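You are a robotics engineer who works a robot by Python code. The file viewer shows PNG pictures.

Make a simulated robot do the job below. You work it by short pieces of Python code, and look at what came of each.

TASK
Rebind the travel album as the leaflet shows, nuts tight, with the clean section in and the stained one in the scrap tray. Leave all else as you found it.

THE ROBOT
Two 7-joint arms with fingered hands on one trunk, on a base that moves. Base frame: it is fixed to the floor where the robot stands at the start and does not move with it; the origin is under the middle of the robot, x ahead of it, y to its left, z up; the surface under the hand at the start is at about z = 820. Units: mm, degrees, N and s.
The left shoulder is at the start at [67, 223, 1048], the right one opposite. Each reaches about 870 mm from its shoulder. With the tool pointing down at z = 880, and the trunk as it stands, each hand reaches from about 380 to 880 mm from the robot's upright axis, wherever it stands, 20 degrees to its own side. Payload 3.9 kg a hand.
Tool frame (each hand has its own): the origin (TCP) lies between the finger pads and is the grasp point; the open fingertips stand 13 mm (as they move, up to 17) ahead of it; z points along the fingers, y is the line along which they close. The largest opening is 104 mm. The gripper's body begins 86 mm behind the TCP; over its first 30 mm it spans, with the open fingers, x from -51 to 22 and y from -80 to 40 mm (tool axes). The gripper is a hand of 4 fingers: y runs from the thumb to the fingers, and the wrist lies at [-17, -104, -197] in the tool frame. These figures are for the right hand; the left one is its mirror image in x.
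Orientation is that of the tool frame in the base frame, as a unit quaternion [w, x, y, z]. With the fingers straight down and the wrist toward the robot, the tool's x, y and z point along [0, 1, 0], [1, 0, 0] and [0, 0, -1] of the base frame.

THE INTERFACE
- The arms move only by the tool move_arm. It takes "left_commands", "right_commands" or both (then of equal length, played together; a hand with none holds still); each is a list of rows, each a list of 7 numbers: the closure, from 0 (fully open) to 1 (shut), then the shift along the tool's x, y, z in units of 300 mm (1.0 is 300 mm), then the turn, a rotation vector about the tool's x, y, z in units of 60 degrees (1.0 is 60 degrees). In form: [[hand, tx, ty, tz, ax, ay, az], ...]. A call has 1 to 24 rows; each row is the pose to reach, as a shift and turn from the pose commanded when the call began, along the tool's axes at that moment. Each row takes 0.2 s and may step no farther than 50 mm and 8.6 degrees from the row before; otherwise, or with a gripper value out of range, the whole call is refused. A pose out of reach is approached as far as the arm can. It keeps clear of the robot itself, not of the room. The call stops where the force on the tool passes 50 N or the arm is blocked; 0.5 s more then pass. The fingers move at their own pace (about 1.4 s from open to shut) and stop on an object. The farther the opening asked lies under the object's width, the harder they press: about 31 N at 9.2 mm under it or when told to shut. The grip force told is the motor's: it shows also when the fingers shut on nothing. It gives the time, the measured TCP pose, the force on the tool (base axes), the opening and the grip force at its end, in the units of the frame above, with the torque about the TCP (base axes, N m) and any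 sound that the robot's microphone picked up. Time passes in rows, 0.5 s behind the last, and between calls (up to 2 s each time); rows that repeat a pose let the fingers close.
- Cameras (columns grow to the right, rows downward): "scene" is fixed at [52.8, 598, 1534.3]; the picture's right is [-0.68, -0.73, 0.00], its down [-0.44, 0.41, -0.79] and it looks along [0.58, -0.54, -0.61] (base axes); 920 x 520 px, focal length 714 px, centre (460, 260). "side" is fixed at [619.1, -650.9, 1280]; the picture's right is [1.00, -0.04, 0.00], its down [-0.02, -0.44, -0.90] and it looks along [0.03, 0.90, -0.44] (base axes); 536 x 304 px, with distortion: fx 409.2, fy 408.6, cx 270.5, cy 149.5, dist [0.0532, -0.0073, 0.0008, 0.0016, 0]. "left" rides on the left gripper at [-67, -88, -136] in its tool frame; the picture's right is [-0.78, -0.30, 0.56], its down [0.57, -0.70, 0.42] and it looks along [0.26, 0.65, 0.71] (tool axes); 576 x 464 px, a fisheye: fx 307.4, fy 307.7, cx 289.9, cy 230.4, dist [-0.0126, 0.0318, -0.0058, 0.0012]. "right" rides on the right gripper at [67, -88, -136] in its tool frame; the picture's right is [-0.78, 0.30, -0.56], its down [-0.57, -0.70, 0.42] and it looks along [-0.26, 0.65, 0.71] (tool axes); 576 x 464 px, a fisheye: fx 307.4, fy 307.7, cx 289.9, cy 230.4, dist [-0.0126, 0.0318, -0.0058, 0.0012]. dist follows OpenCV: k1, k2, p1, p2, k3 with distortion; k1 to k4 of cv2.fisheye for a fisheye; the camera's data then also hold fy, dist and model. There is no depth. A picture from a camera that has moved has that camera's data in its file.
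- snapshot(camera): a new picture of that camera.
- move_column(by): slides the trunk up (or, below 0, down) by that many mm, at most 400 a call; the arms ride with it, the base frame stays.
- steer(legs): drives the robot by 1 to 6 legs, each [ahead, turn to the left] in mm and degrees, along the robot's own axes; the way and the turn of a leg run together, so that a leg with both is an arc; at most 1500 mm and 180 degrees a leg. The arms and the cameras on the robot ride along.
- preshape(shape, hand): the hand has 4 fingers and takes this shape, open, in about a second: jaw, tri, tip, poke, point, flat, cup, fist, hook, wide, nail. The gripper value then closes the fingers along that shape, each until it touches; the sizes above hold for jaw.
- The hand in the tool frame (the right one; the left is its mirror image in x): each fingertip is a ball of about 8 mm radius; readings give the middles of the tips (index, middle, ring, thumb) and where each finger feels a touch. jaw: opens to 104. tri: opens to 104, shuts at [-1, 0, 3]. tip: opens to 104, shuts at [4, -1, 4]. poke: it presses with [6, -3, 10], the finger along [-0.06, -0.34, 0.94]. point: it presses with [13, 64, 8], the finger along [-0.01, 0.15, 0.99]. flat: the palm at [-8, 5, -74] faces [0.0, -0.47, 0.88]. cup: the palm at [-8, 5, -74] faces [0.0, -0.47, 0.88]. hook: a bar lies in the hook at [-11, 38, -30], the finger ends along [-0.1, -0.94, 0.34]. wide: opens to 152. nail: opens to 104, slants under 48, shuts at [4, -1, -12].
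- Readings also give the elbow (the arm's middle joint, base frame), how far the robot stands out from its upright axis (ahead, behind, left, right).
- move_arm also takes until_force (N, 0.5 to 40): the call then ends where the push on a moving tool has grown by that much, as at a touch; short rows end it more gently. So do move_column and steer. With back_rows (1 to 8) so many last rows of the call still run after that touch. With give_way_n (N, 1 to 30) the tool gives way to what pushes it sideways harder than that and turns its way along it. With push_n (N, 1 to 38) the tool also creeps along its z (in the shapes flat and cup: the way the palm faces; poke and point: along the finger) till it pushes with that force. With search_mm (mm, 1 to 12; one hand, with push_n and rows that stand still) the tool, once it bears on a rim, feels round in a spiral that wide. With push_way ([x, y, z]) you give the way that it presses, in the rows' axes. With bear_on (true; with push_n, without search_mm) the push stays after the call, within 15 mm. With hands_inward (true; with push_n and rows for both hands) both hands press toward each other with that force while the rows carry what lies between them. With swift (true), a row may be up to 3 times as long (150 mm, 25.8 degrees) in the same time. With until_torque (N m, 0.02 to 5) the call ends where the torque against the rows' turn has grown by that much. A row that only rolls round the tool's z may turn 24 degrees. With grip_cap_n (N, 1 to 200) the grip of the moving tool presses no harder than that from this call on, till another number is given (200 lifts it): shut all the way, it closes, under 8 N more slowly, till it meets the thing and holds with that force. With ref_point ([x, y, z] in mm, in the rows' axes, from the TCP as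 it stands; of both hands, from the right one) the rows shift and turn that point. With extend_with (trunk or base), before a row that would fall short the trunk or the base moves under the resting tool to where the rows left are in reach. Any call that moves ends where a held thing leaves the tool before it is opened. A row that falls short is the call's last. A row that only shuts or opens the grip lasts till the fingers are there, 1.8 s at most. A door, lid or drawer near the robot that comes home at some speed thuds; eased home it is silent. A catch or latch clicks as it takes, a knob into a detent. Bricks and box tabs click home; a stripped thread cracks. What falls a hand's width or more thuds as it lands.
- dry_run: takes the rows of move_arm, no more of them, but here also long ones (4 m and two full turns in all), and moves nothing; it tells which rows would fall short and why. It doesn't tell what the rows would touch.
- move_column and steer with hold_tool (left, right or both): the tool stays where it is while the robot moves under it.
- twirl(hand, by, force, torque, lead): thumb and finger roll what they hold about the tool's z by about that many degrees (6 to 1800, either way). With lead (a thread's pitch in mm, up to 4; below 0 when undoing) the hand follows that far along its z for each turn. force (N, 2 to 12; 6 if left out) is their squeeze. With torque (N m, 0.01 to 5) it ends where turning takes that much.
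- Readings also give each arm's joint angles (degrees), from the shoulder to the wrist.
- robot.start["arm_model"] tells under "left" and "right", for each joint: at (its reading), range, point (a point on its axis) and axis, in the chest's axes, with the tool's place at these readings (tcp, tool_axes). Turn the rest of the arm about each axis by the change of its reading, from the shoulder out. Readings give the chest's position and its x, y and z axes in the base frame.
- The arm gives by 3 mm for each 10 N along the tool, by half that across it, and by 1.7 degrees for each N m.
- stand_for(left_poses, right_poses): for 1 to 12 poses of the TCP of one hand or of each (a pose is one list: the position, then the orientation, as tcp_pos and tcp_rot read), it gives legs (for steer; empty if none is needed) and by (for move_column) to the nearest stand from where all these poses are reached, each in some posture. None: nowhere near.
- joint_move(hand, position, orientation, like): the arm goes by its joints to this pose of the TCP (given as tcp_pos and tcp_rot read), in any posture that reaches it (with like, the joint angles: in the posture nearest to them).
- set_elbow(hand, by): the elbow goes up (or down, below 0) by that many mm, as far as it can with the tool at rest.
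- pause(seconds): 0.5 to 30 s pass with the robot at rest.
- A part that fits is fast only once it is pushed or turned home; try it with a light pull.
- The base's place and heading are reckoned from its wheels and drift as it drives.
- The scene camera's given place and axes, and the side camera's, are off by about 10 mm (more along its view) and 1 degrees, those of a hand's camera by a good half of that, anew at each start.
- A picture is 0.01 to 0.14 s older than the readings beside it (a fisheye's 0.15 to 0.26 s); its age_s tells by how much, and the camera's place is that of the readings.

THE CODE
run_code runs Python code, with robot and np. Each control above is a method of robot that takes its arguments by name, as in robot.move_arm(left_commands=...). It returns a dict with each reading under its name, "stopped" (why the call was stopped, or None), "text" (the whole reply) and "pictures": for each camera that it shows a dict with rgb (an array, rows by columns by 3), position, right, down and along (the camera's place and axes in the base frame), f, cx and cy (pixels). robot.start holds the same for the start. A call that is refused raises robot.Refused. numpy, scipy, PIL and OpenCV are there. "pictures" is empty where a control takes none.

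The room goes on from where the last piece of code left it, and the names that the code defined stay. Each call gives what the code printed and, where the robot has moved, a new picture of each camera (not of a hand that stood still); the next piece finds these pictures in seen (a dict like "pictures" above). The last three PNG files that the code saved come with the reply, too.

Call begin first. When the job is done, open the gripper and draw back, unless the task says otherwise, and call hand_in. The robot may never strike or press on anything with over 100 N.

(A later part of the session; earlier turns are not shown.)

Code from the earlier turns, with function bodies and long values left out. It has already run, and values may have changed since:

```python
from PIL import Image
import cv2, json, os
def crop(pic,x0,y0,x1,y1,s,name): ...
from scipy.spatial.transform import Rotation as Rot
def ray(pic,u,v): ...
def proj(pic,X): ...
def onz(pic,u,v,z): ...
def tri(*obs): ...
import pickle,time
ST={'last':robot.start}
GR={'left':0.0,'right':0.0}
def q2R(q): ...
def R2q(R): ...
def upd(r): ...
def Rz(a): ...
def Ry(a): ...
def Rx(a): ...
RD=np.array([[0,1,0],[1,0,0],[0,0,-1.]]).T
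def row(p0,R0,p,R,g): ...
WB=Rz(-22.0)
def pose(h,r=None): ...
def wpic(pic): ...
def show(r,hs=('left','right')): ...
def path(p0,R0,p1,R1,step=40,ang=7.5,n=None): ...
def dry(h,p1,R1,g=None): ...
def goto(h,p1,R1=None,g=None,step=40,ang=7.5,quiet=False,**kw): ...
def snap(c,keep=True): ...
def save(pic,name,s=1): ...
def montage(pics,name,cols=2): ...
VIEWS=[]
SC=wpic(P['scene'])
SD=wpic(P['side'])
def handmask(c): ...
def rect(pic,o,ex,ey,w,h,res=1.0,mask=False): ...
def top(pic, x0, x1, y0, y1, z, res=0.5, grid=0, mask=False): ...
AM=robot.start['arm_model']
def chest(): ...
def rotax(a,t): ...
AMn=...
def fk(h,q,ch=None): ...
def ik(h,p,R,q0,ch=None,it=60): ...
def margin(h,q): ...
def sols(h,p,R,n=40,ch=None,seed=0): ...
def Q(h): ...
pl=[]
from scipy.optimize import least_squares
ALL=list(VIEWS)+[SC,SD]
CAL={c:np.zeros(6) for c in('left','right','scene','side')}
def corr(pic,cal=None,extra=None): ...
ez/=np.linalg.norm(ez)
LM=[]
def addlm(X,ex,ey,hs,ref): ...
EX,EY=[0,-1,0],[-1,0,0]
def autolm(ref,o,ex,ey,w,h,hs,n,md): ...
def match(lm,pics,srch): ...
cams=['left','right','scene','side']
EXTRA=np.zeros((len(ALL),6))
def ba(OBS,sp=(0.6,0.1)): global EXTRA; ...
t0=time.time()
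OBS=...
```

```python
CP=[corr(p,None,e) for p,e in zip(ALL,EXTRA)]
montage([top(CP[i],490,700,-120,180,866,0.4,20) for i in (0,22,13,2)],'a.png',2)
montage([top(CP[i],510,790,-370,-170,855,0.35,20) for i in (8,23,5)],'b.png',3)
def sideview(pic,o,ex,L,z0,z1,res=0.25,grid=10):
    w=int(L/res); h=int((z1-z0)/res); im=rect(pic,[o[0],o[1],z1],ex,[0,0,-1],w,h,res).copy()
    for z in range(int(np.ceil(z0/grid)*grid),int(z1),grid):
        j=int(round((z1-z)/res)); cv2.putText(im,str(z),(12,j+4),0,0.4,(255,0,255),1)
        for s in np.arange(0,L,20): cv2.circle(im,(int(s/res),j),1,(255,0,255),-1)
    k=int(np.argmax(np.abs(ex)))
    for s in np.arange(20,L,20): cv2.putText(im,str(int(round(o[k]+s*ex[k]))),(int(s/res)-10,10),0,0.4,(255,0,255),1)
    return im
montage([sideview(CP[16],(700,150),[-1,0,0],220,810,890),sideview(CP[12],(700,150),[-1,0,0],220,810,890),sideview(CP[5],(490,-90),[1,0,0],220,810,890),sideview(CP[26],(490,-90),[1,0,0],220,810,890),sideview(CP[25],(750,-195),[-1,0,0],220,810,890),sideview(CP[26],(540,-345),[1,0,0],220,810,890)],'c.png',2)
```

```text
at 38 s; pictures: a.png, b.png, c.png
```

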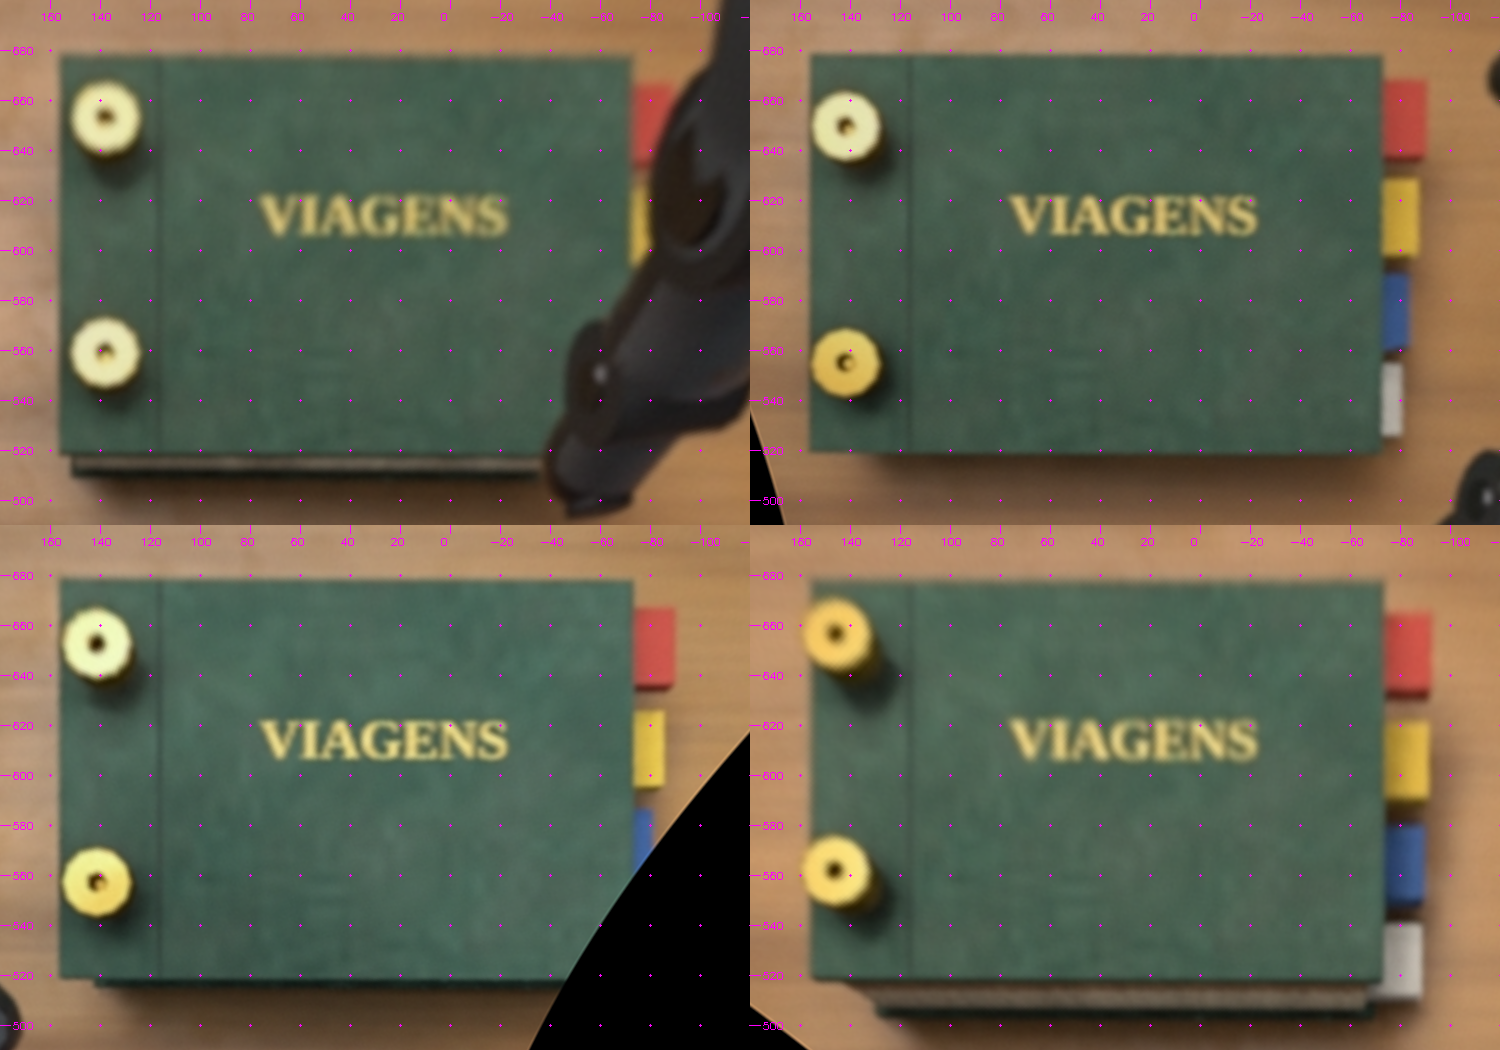

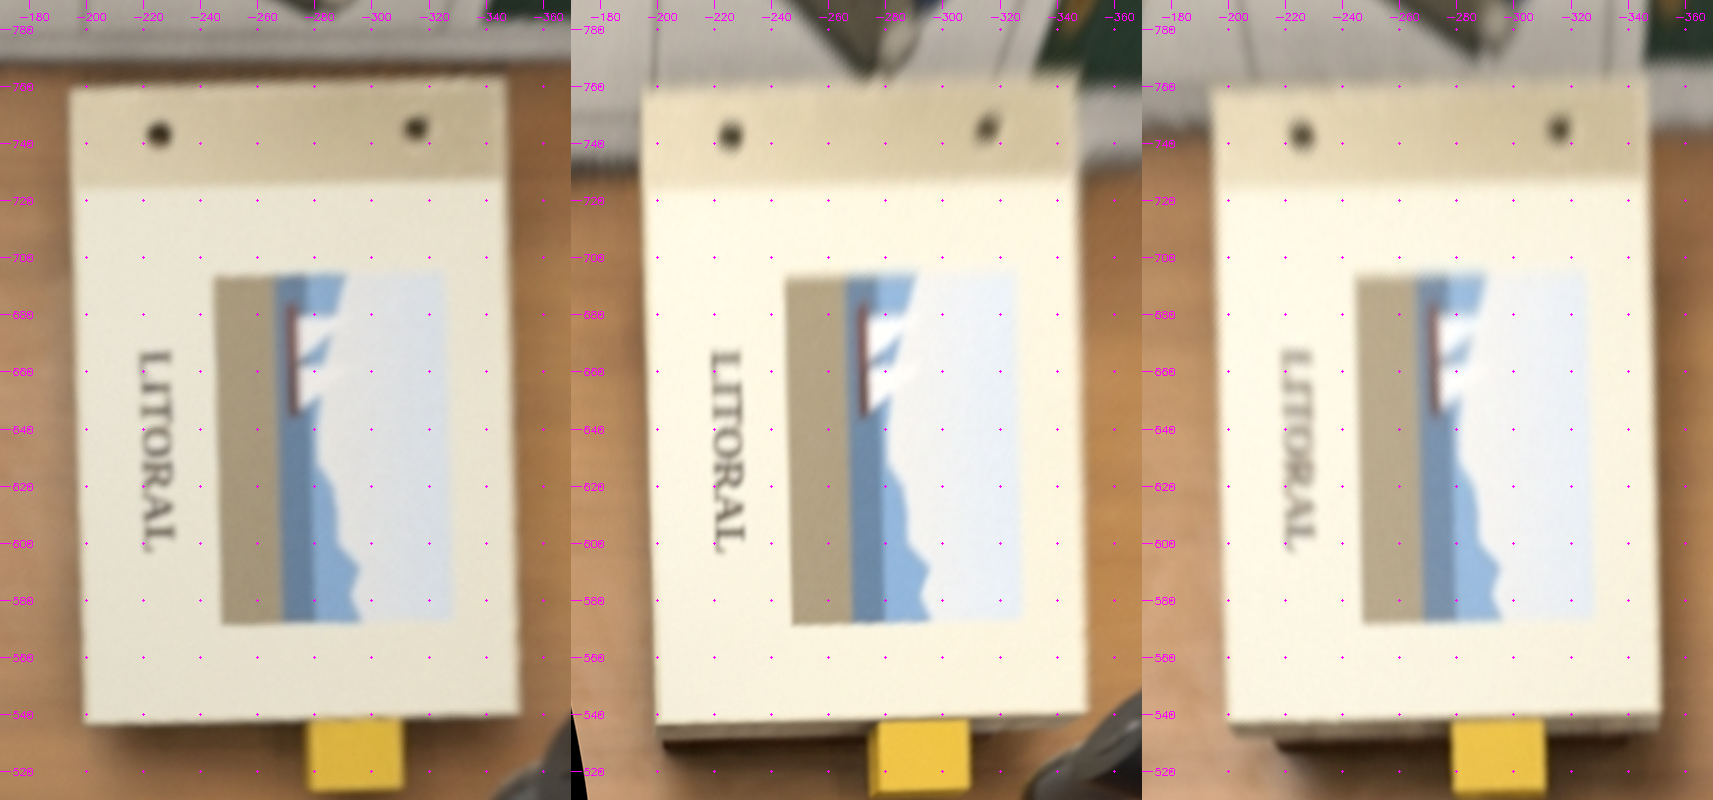

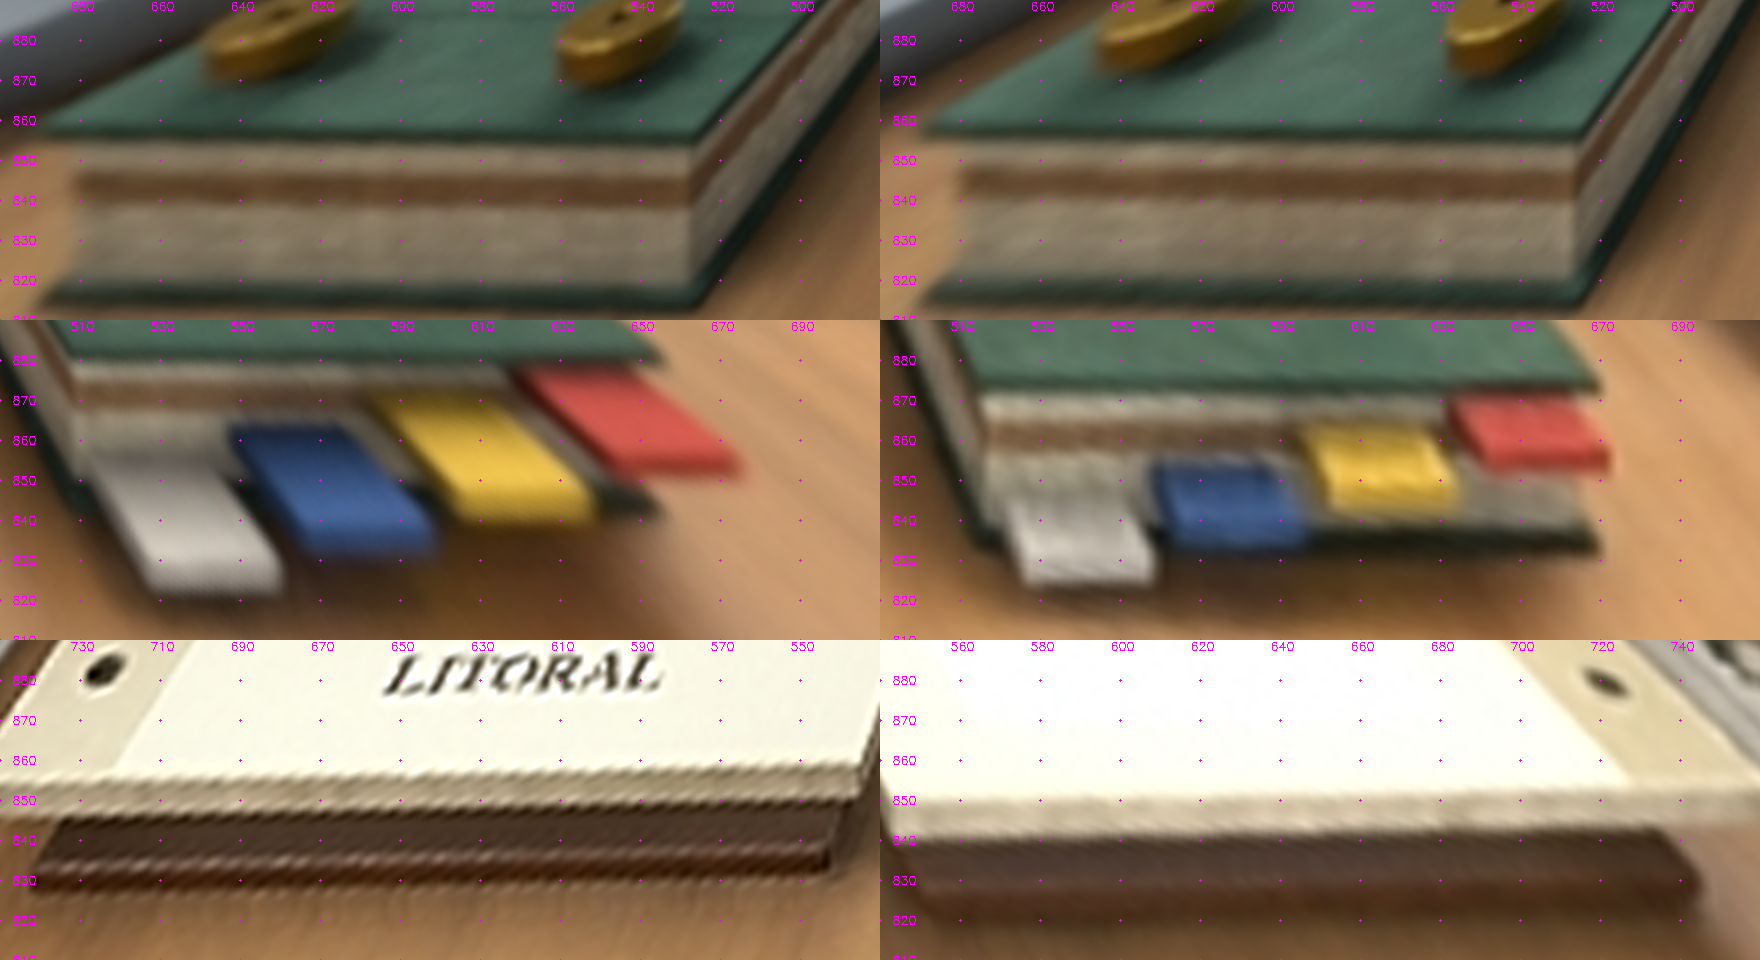

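```python
goto('right',[560,-250,1000],Rz(-10)@RD)
def hold(h,g,n=3,**kw):
    GR[h]=g; return upd(robot.move_arm(**{h+'_commands':[[g,0,0,0,0,0,0]]*n},**kw))
ims=[]
for sh,gs in (('tip',(0,0.5,0.7)),('wide',(0,0.05,0.1,0.2,0.3,0))):
    r=upd(robot.preshape(shape=sh,hand='right')); print(sh,r['right_grip_width'],r['right_fingertips'])
    for g in gs:
        r=hold('right',g); print(' ',g,r['right_grip_width'],r['right_fingertips'])
    ims.append(snap('right',False))
montage(ims,'a.png',2)
# width of the clean section from edge profiles
def edge(pic,p,d,z,L=6,along=None,span=20):
    d=np.array(d,float); a=np.array([-d[1],d[0],0]); o=np.array([p[0],p[1],z])-L*d-span*a
    im=rect(pic,o,d,a,int(2*L/0.1)+1,int(2*span/0.1),0.1).astype(float)
    out=[]
    for gam in (1.0,2.2):
        g=((im/255)**gam).mean(2).mean(0); lo,hi=g[:15].mean(),g[-15:].mean()
        out.append(round(-L+0.1*np.sum((hi-g)/(hi-lo)),2))
    return out
for i in (8,23,5,7):
    print(i,'left',edge(CP[i],(600,-198),[0.022,1,0],855),'right',edge(CP[i],(600,-350),[-0.022,-1,0],855))
print(tri((CP[22],93,421),(CP[0],55,455)),tri((CP[22],130,402),(CP[0],85,432)))
```

```text
t 39.7 stopped: None
  right [ 560.1 -249.8  998.8] rv [-0.6 -0.3 -9.5] F [ 1.4 -0.9 -0.3] T [0.03, -0.0, 0.0] w 103.7 gf 0.1 J [  79   90  -58  106 -100   77 -132]
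tip 98.3 [[10.9, 57.8, 3.6], [-11.5, -2.6, -41.4], [-30.4, -6.7, -51.1], [0.3, -59.2, 1.1]]
  0 98.3 [[10.9, 57.8, 3.6], [-11.0, -4.3, -45.9], [-29.8, -6.8, -53.8], [0.3, -59.2, 1.1]]
  0.5 50.9 [[9.6, 32.7, 4.8], [-11.2, -2.7, -45.7], [-29.8, -6.8, -53.8], [0.4, -35.8, 2.8]]
  0.7 29.8 [[8.5, 22.5, 4.3], [-11.0, -4.5, -44.3], [-29.8, -6.8, -53.8], [-0.3, -24.6, 3.2]]
wide 144.1 [[15.2, 81.9, -12.6], [-11.4, 78.1, -9.8], [-35.0, 73.5, -10.9], [-0.2, -83.4, -12.7]]
  0 151.8 [[14.7, 82.2, -14.2], [-11.1, 84.0, -13.2], [-37.1, 83.7, -16.5], [-0.7, -83.5, -14.7]]
  0.05 145.0 [[15.0, 78.4, -11.3], [-10.9, 79.8, -10.7], [-37.6, 79.6, -14.2], [-0.9, -80.0, -11.2]]
  0.1 137.9 [[14.3, 70.7, -5.6], [-10.8, 75.6, -7.6], [-37.3, 75.7, -10.0], [-0.2, -69.3, -3.1]]
  0.2 122.6 [[13.7, 67.4, -2.0], [-11.7, 67.3, -1.2], [-36.4, 68.8, -5.1], [0.3, -67.8, -4.6]]
  0.3 103.9 [[12.0, 56.6, 4.1], [-11.3, 61.1, 3.1], [-35.4, 60.3, 0.6], [-0.3, -62.8, 1.0]]
  0 151.5 [[15.0, 83.1, -13.3], [-10.9, 84.7, -13.9], [-37.1, 83.6, -18.2], [-0.2, -84.3, -13.5]]
8 left [np.float64(-0.27), np.float64(-0.45)] right [np.float64(0.05), np.float64(-0.31)]
23 left [np.float64(-0.46), np.float64(-0.6)] right [np.float64(-0.61), np.float64(-0.96)]
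5 left [np.float64(0.03), np.float64(-0.2)] right [np.float64(0.0), np.float64(-0.37)]
7 left [np.float64(-0.09), np.float64(-0.39)] right [np.float64(-3.46), np.float64(-3.69)]
(array([159.2, 115.9, 291.5]), [0.5, 0.5]) (array([260.9,  47.7, 337.8]), [28.3, 28.3])
at 53 s; pictures: scene, right, side, a.png
```

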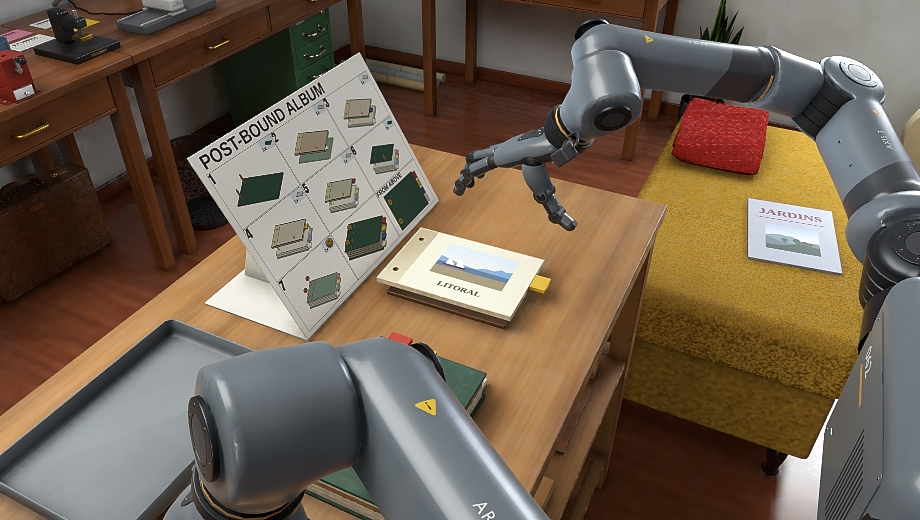

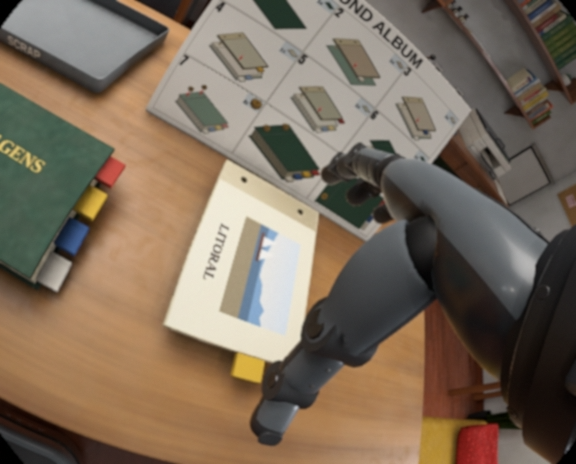

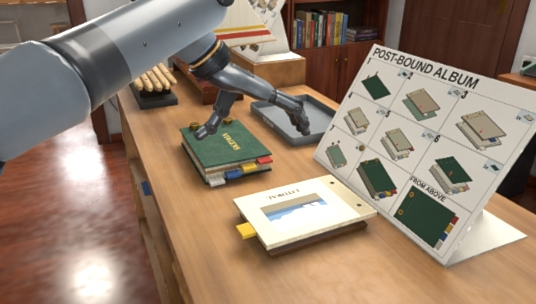

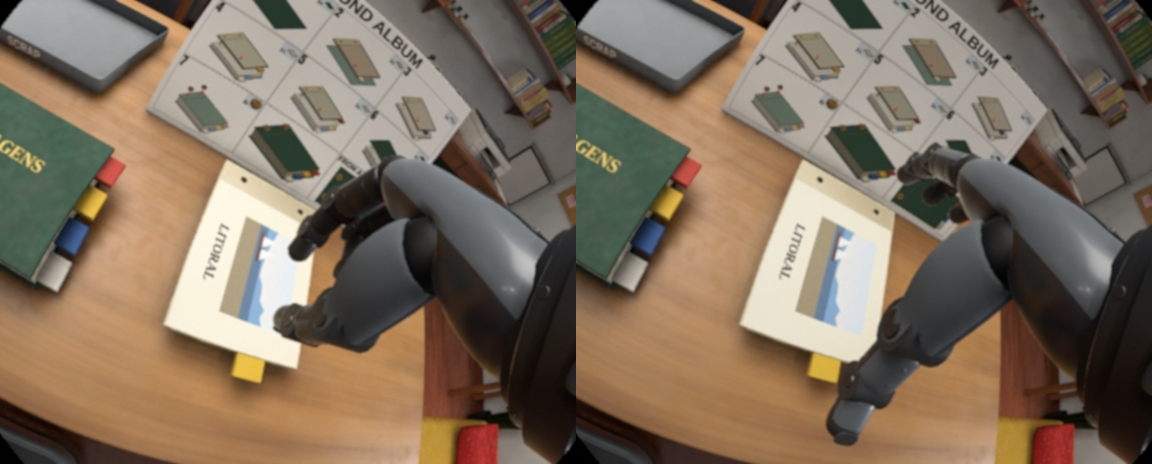

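```python
montage([top(CP[i],380,1050,-50,700,821,1.2,50) for i in (9,0,25)],'a.png',3)
montage([top(CP[i],740,1020,-20,360,845,0.7,20) for i in (0,10,13,11,22,25)],'b.png',3)
im=np.hstack([rect(CP[26],[520,-350,870],[1,0,0],[0,0,-1],1000,240,0.25)])
im2=rect(CP[23],[540,-170,870],[0,-1,0],[0,0,-1],1000,240,0.25)
im3=rect(CP[5],[540,-170,870],[0,-1,0],[0,0,-1],1000,240,0.25)
im4=rect(CP[16],[770,-195,870],[-1,0,0],[0,0,-1],1000,240,0.25)
im5=rect(CP[15],[770,-195,870],[-1,0,0],[0,0,-1],1000,240,0.25)
im=np.vstack([im,im2,im3,im4,im5]); Image.fromarray((255*(im/255.)**0.6).astype(np.uint8)).save('c.png')
```

```text
at 53 s; pictures: a.png, b.png, c.png
```

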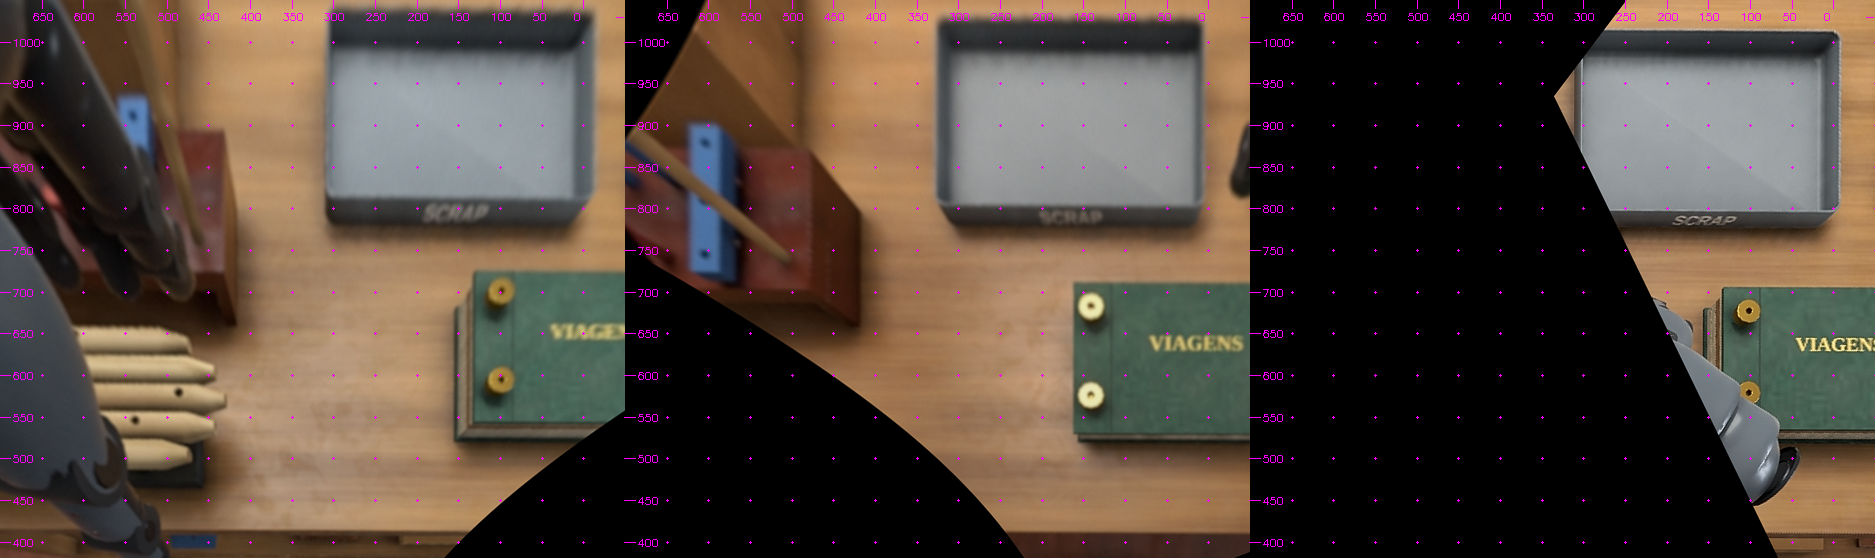

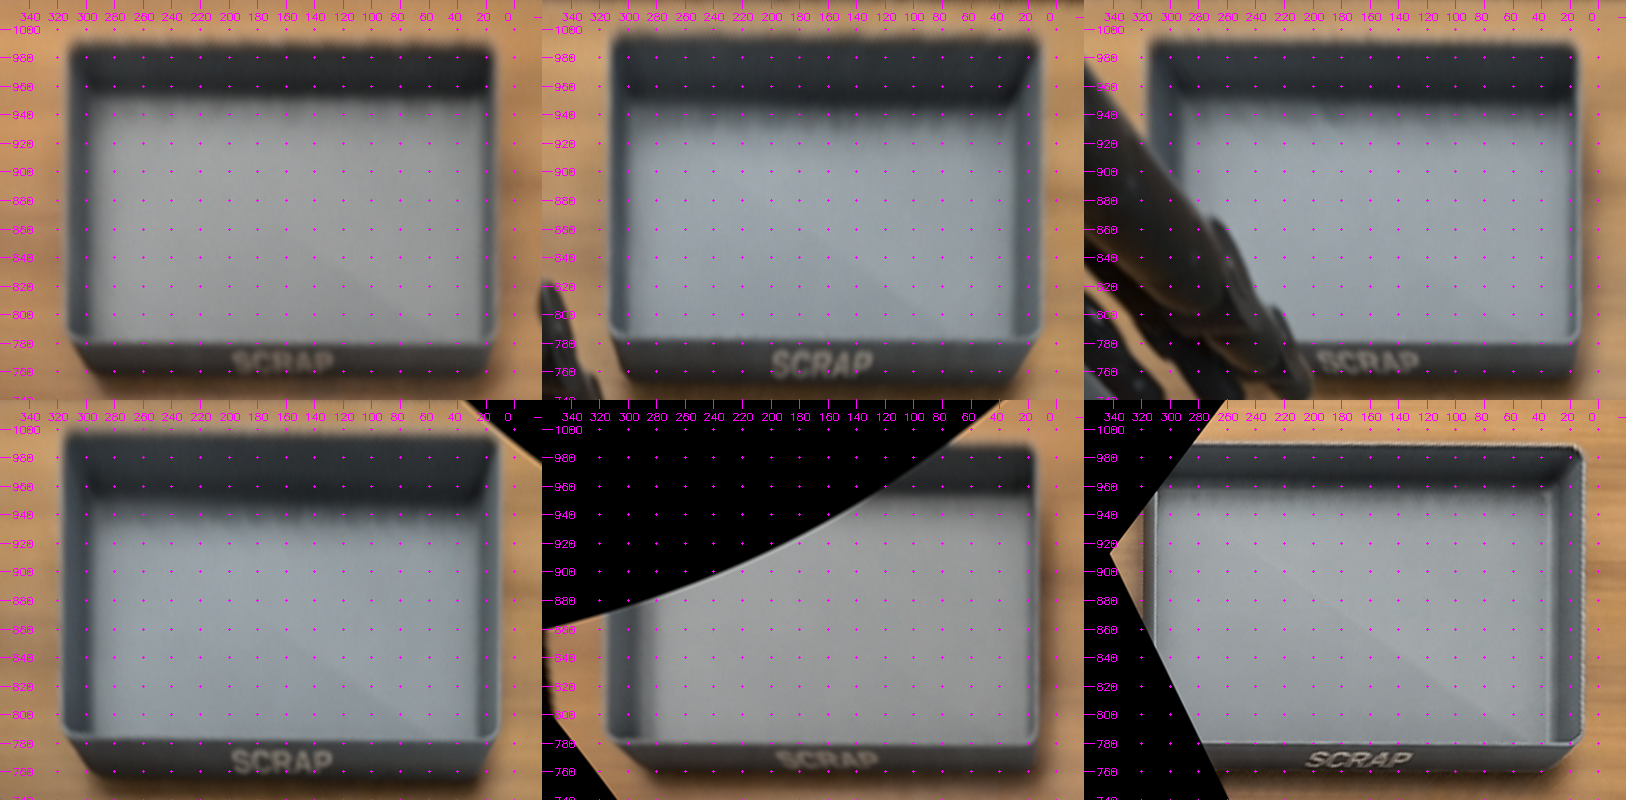

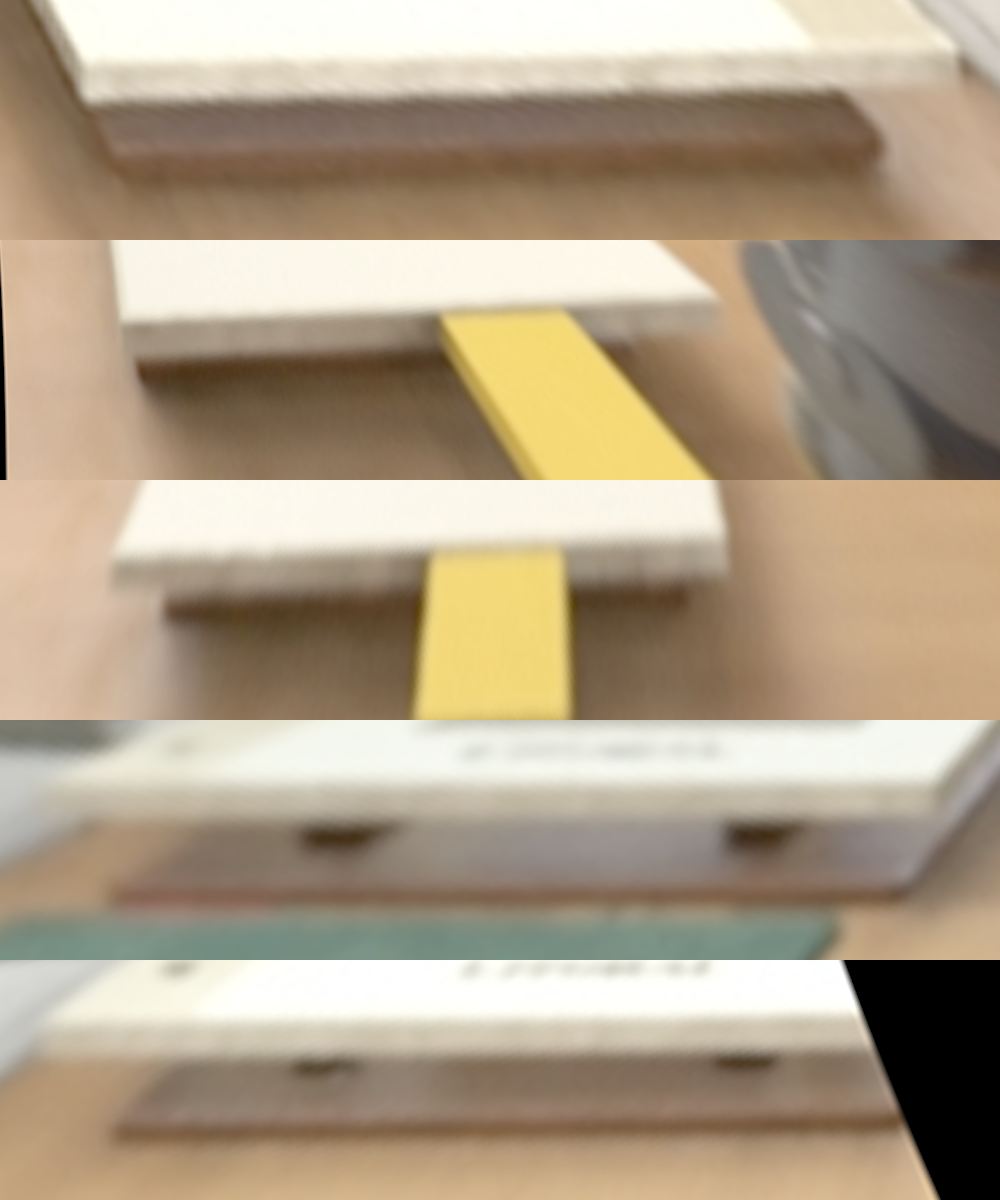

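```python
montage([top(CP[i],525,675,110,165,879.5,0.2,10) for i in (11,13,14,17,15,0)],'a.png',6)
# side views through the nut axes
def around(pic,c,hw,z0,z1,res=0.12):
    v=np.array(c[:2])-pic['position'][:2]; v/=np.linalg.norm(v); ex=np.array([v[1],-v[0],0])
    im=rect(pic,np.array([c[0],c[1],z1])-hw*ex,ex,[0,0,-1],int(2*hw/res),int((z1-z0)/res),res).copy()
    for z in range(int(z0)+5,int(z1),5):
        j=int((z1-z)/res); cv2.putText(im,str(z),(0,j+4),0,0.4,(255,0,255),1); cv2.circle(im,(im.shape[1]//2,j),1,(255,0,255),-1)
    return im
montage([around(CP[i],(x,137.5),25,845,900) for x in (553.5,643.5) for i in (16,12,26,4)],'b.png',4)
```

```text
at 53 s; pictures: a.png, b.png
```

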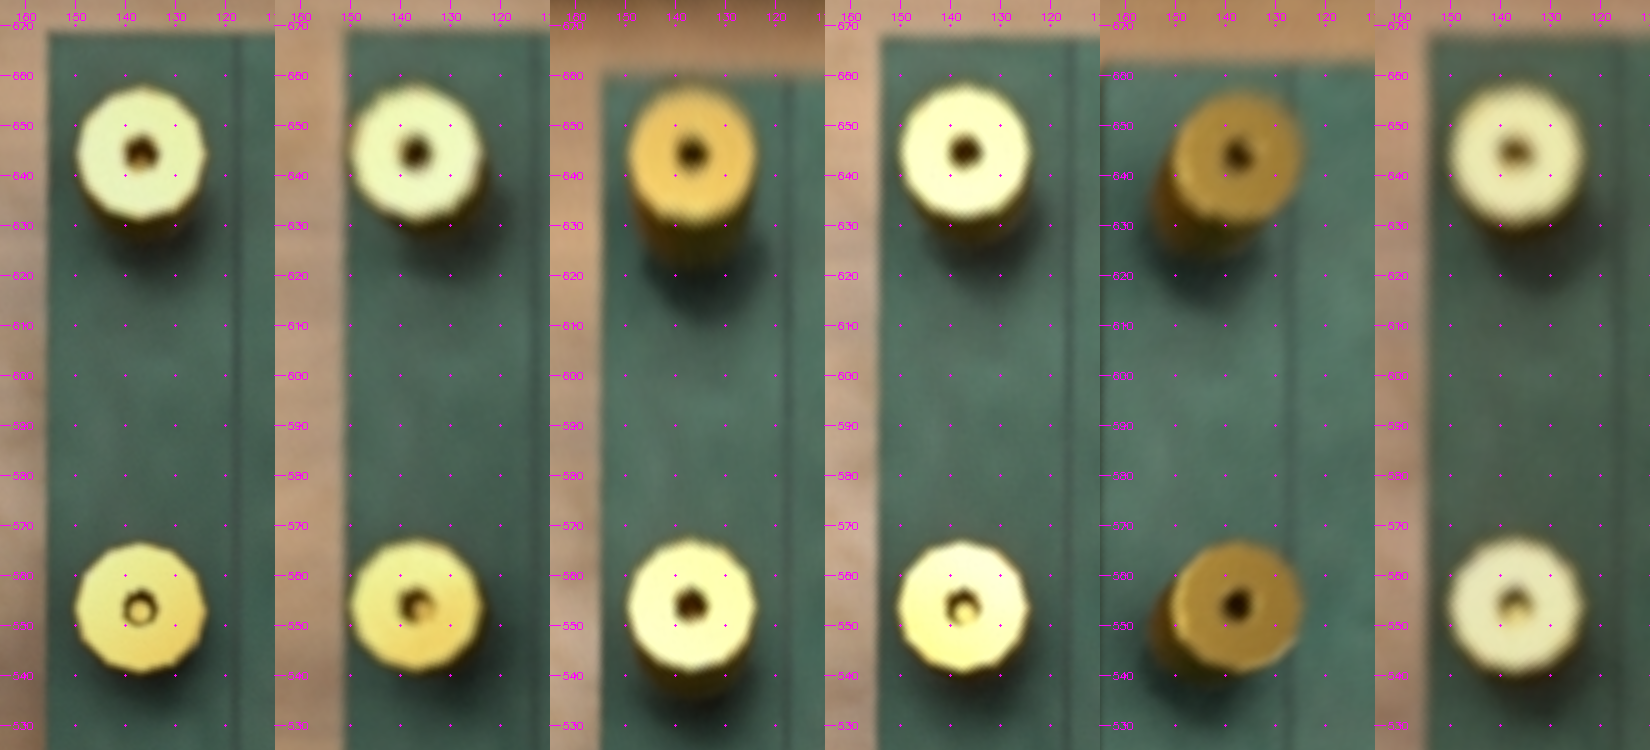

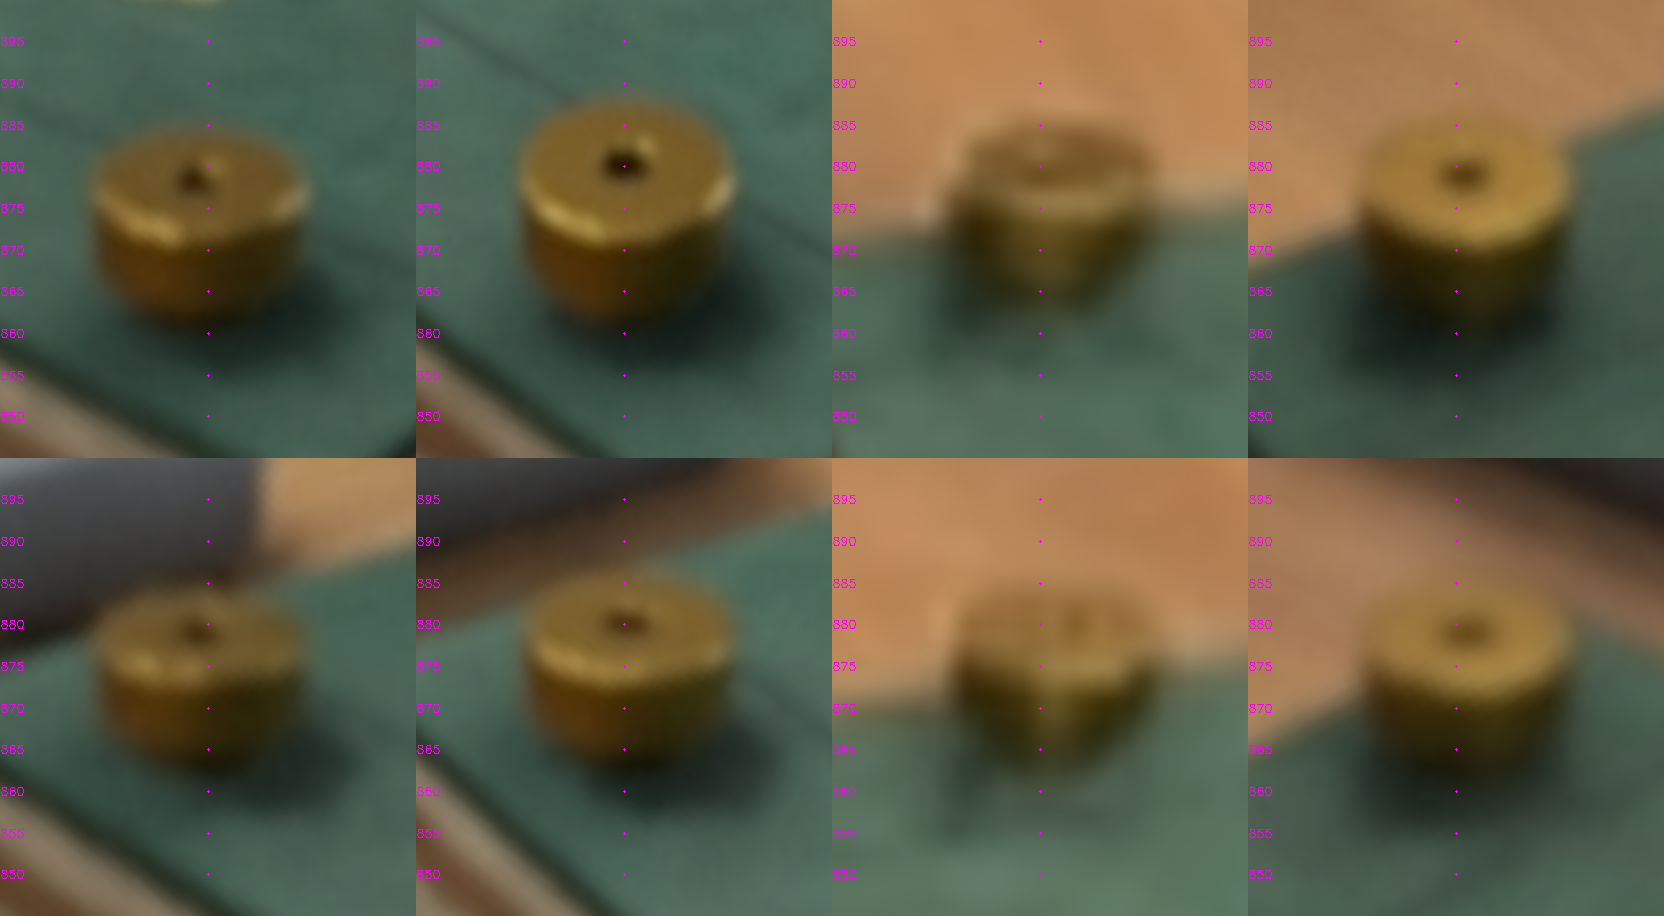

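```python
def RT(h,tilt=12,yaw=0):
    s=1 if h=='left' else -1
    return Rz(yaw)@Rx(-s*tilt)@RD
print(RT('left')[:,2],RT('right')[:,2])
c0=chest()
for dz in (0,100,200):
  print('trunk',dz)
  for nm,h,p,R,dx in [('nut','left',(600,137,880),RD,0),('alb','left',(598,164,855),RT('left'),0),('alb','right',(598,-78,855),RT('right'),0),('stand','left',(649,-155,850),RT('left'),0),('stand','right',(649,-392,850),RT('right'),0),('front','left',(466,-155,830),RT('left'),0),('front','right',(466,-392,830),RT('right'),0),('tray','left',(870,290,835),RT('left',8),120),('tray','right',(870,50,835),RT('right',8),120),('tab','right',(526,-294,855),Rz(-90)@RD,0)]:
    s=sols(h,p,R,14,(c0[0]+[dx,0,dz],c0[1]))
    print(' ',nm,h,len(s),[(round(m),np.round(q).astype(int).tolist(),np.round(e).astype(int).tolist()) for m,q,e in s[:2]])
```

```text
[ 0.  -0.2 -1. ] [ 0.   0.2 -1. ]
trunk 0
  nut left 3 [(41, [65, 64, -52, 101, -120, 74, -129], [290, 427, 1054]), (0, [36, -23, 23, 114, 156, 100, 159], [238, 102, 845])]
  alb left 3 [(35, [44, 64, -33, 101, -118, 67, -137], [245, 452, 990]), (23, [51, 72, -54, 121, 54, -61, 70], [240, 465, 1031])]
  alb right 3 [(44, [62, 60, -52, 100, -120, 66, -122], [298, -417, 1028]), (42, [58, 58, -47, 101, -122, 68, -123], [297, -414, 1012])]
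  stand left 5 [(43, [96, 20, -86, 59, -107, 55, -109], [377, 194, 1106]), (39, [108, 21, -108, 82, 71, -46, 102], [367, 184, 1155])]
  stand right 6 [(48, [81, 89, -93, 96, 97, -34, 28], [205, -478, 1131]), (13, [111, 11, 134, 72, -75, -64, -64], [367, -183, 1159])]
  front left 5 [(40, [93, 28, -81, 100, -124, 74, -78], [378, 235, 1103]), (28, [75, 26, -80, 116, 37, -87, 111], [371, 253, 1008])]
  front right 6 [(11, [70, 122, -94, 133, 82, -24, 37], [44, -489, 1166]), (10, [123, 13, 137, 111, -72, -71, -96], [341, -171, 1218])]
  tray left 4 [(60, [60, 57, -53, 75, 67, -55, 33], [421, 409, 1014]), (16, [104, 2, 131, 52, -79, -53, -39], [490, 148, 1109])]
  tray right 5 [(44, [80, 21, -72, 60, 53, -60, 66], [497, -221, 1027]), (35, [94, 21, -94, 37, -89, 47, -136], [500, -201, 1088])]
  tab right 5 [(0, [131, 55, -147, 97, -75, 74, -49], [282, -329, 1266]), (0, [39, -23, 20, 96, -71, -109, 60], [246, -98, 853])]
trunk 100
  nut left 4 [(33, [54, 59, -53, 100, -131, 68, -127], [283, 423, 1099]), (30, [49, 56, -45, 100, -134, 71, -131], [278, 420, 1075])]
  alb left 4 [(46, [61, 71, -71, 98, -116, 43, -124], [261, 451, 1148]), (36, [37, 60, -38, 98, -126, 57, -136], [234, 445, 1053])]
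  alb right 4 [(44, [82, 60, -91, 96, -120, 43, -104], [321, -393, 1189]), (32, [54, 57, -71, 112, 35, -58, 84], [286, -415, 1082])]
  stand left 4 [(38, [88, 15, -89, 53, -114, 48, -105], [377, 179, 1152]), (26, [73, 12, -62, 56, -138, 60, -115], [365, 192, 1085])]
  stand right 5 [(21, [86, 79, -126, 76, -17, 16, 144], [248, -458, 1216]), (9, [25, 33, 20, 70, -136, 73, 163], [219, -377, 955])]
  front left 5 [(34, [92, 21, -94, 95, -130, 64, -68], [380, 205, 1181]), (12, [62, 20, -68, 98, -152, 81, -91], [348, 247, 1040])]
  front right 10 [(19, [-1, 11, 41, 108, -140, 89, 153], [87, -299, 875]), (7, [94, 110, -140, 121, 27, -7, 80], [95, -500, 1239])]
  tray left 5 [(57, [72, 57, -90, 70, 78, -31, 41], [438, 395, 1144]), (15, [78, -8, 108, 65, 140, 59, 122], [474, 144, 1078])]
  tray right 7 [(35, [91, 15, -112, 54, 75, -35, 80], [498, -184, 1155]), (27, [74, 11, -56, 29, -129, 48, -142], [488, -184, 1094])]
  tab right 4 [(20, [82, 66, -94, 94, -110, 95, -43], [300, -416, 1200]), (0, [118, 47, -147, 92, -78, 65, -41], [328, -309, 1316])]
trunk 200
  nut left 4 [(33, [73, 57, -89, 92, -131, 48, -108], [319, 394, 1247]), (29, [85, 56, -118, 106, 29, -43, 108], [329, 381, 1285])]
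  alb left 4 [(30, [31, 53, -41, 89, -134, 47, -138], [225, 426, 1111]), (19, [96, 51, -128, 89, -135, 17, -74], [342, 350, 1324])]
  alb right 3 [(21, [38, 44, -48, 89, -143, 53, -127], [264, -385, 1101]), (16, [101, 36, -131, 87, -134, 22, -61], [369, -274, 1333])]
  stand left 4 [(28, [79, 5, -92, 39, -119, 40, -107], [359, 147, 1191]), (16, [64, 4, -59, 43, -148, 49, -118], [341, 163, 1136])]
  stand right 7 [(38, [63, 70, -109, 66, -11, 13, 133], [260, -452, 1236]), (22, [54, 70, -91, 61, -37, 18, 150], [247, -457, 1212])]
  front left 5 [(28, [87, 13, -119, 97, 29, -58, 142], [374, 182, 1230]), (26, [87, 12, -104, 84, -138, 57, -61], [373, 171, 1234])]
  front right 6 [(19, [-1, 2, 44, 98, -145, 78, 139], [84, -252, 966]), (19, [13, 92, -61, 97, -51, 5, 153], [111, -511, 1246])]
  tray left 5 [(18, [69, 41, -117, 34, -20, 19, 154], [460, 341, 1188]), (17, [66, -2, 104, 47, 147, 48, 123], [462, 191, 1128])]
  tray right 0 []
  tab right 4 [(9, [14, -14, 16, 102, 127, 98, -115], [165, -157, 987]), (2, [103, 39, -145, 83, -81, 59, -36], [362, -293, 1343])]
at 53 s; pictures: none, as the robot has not moved
```

```python
goto('right',[560,-330,1020],Rz(-20)@RD)
goto('left',[540,200,1100],RD)
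def jmove(h,p,R,like):
    r=upd(robot.joint_move(hand=h,position=[float(x) for x in WB.T@np.array(p,float)],orientation=R2q(WB.T@R),like=[float(x) for x in like])); show(r,(h,)); return r
q,ok=ik('left',np.array([560,170,1080.]),RD,[75,60,-55,100,-115,90,-125]); print(q,ok)
try: jmove('left',[560,170,1080],RD,q)
except robot.Refused as e: print('refused',e)
print(chest())
```

```text
t 54.4 stopped: None
  right [ 559.  -331.5 1021.4] rv [  0.4  -0.3 -20.1] F [-0.4 -0.4  0.1] T [0.0, 0.01, 0.01] w 151.5 gf 0.1 J [  78   97  -57  102  -98   78 -133]
t 56.3 stopped: None
  left [ 541.4  198.5 1097.2] rv [0.3 0.  0.2] F [ 0.6 -0.1 -0.7] T [0.01, -0.03, -0.02] w 103.7 gf 0.0 J [-33 134  62 113 103 -67  55]
[  81.7   72.7  -42.8   97.6 -101.7   91.8 -138.6] True
t 60.9 stopped: None
  left [ 562.1  167.9 1079.8] rv [ 0.1 -0.1 -0.1] F [-0.3  0.2 -0.2] T [0.01, -0.07, 0.01] w 103.7 gf 0.0 J [  82   73  -43   98 -102   92 -139]
(array([  -0.2,   -0.3, 1053. ]), array([[ 1., -0.,  0.],
       [ 0.,  1., -0.],
       [-0.,  0.,  1.]]))
at 61 s; pictures: scene, right, left, side
```

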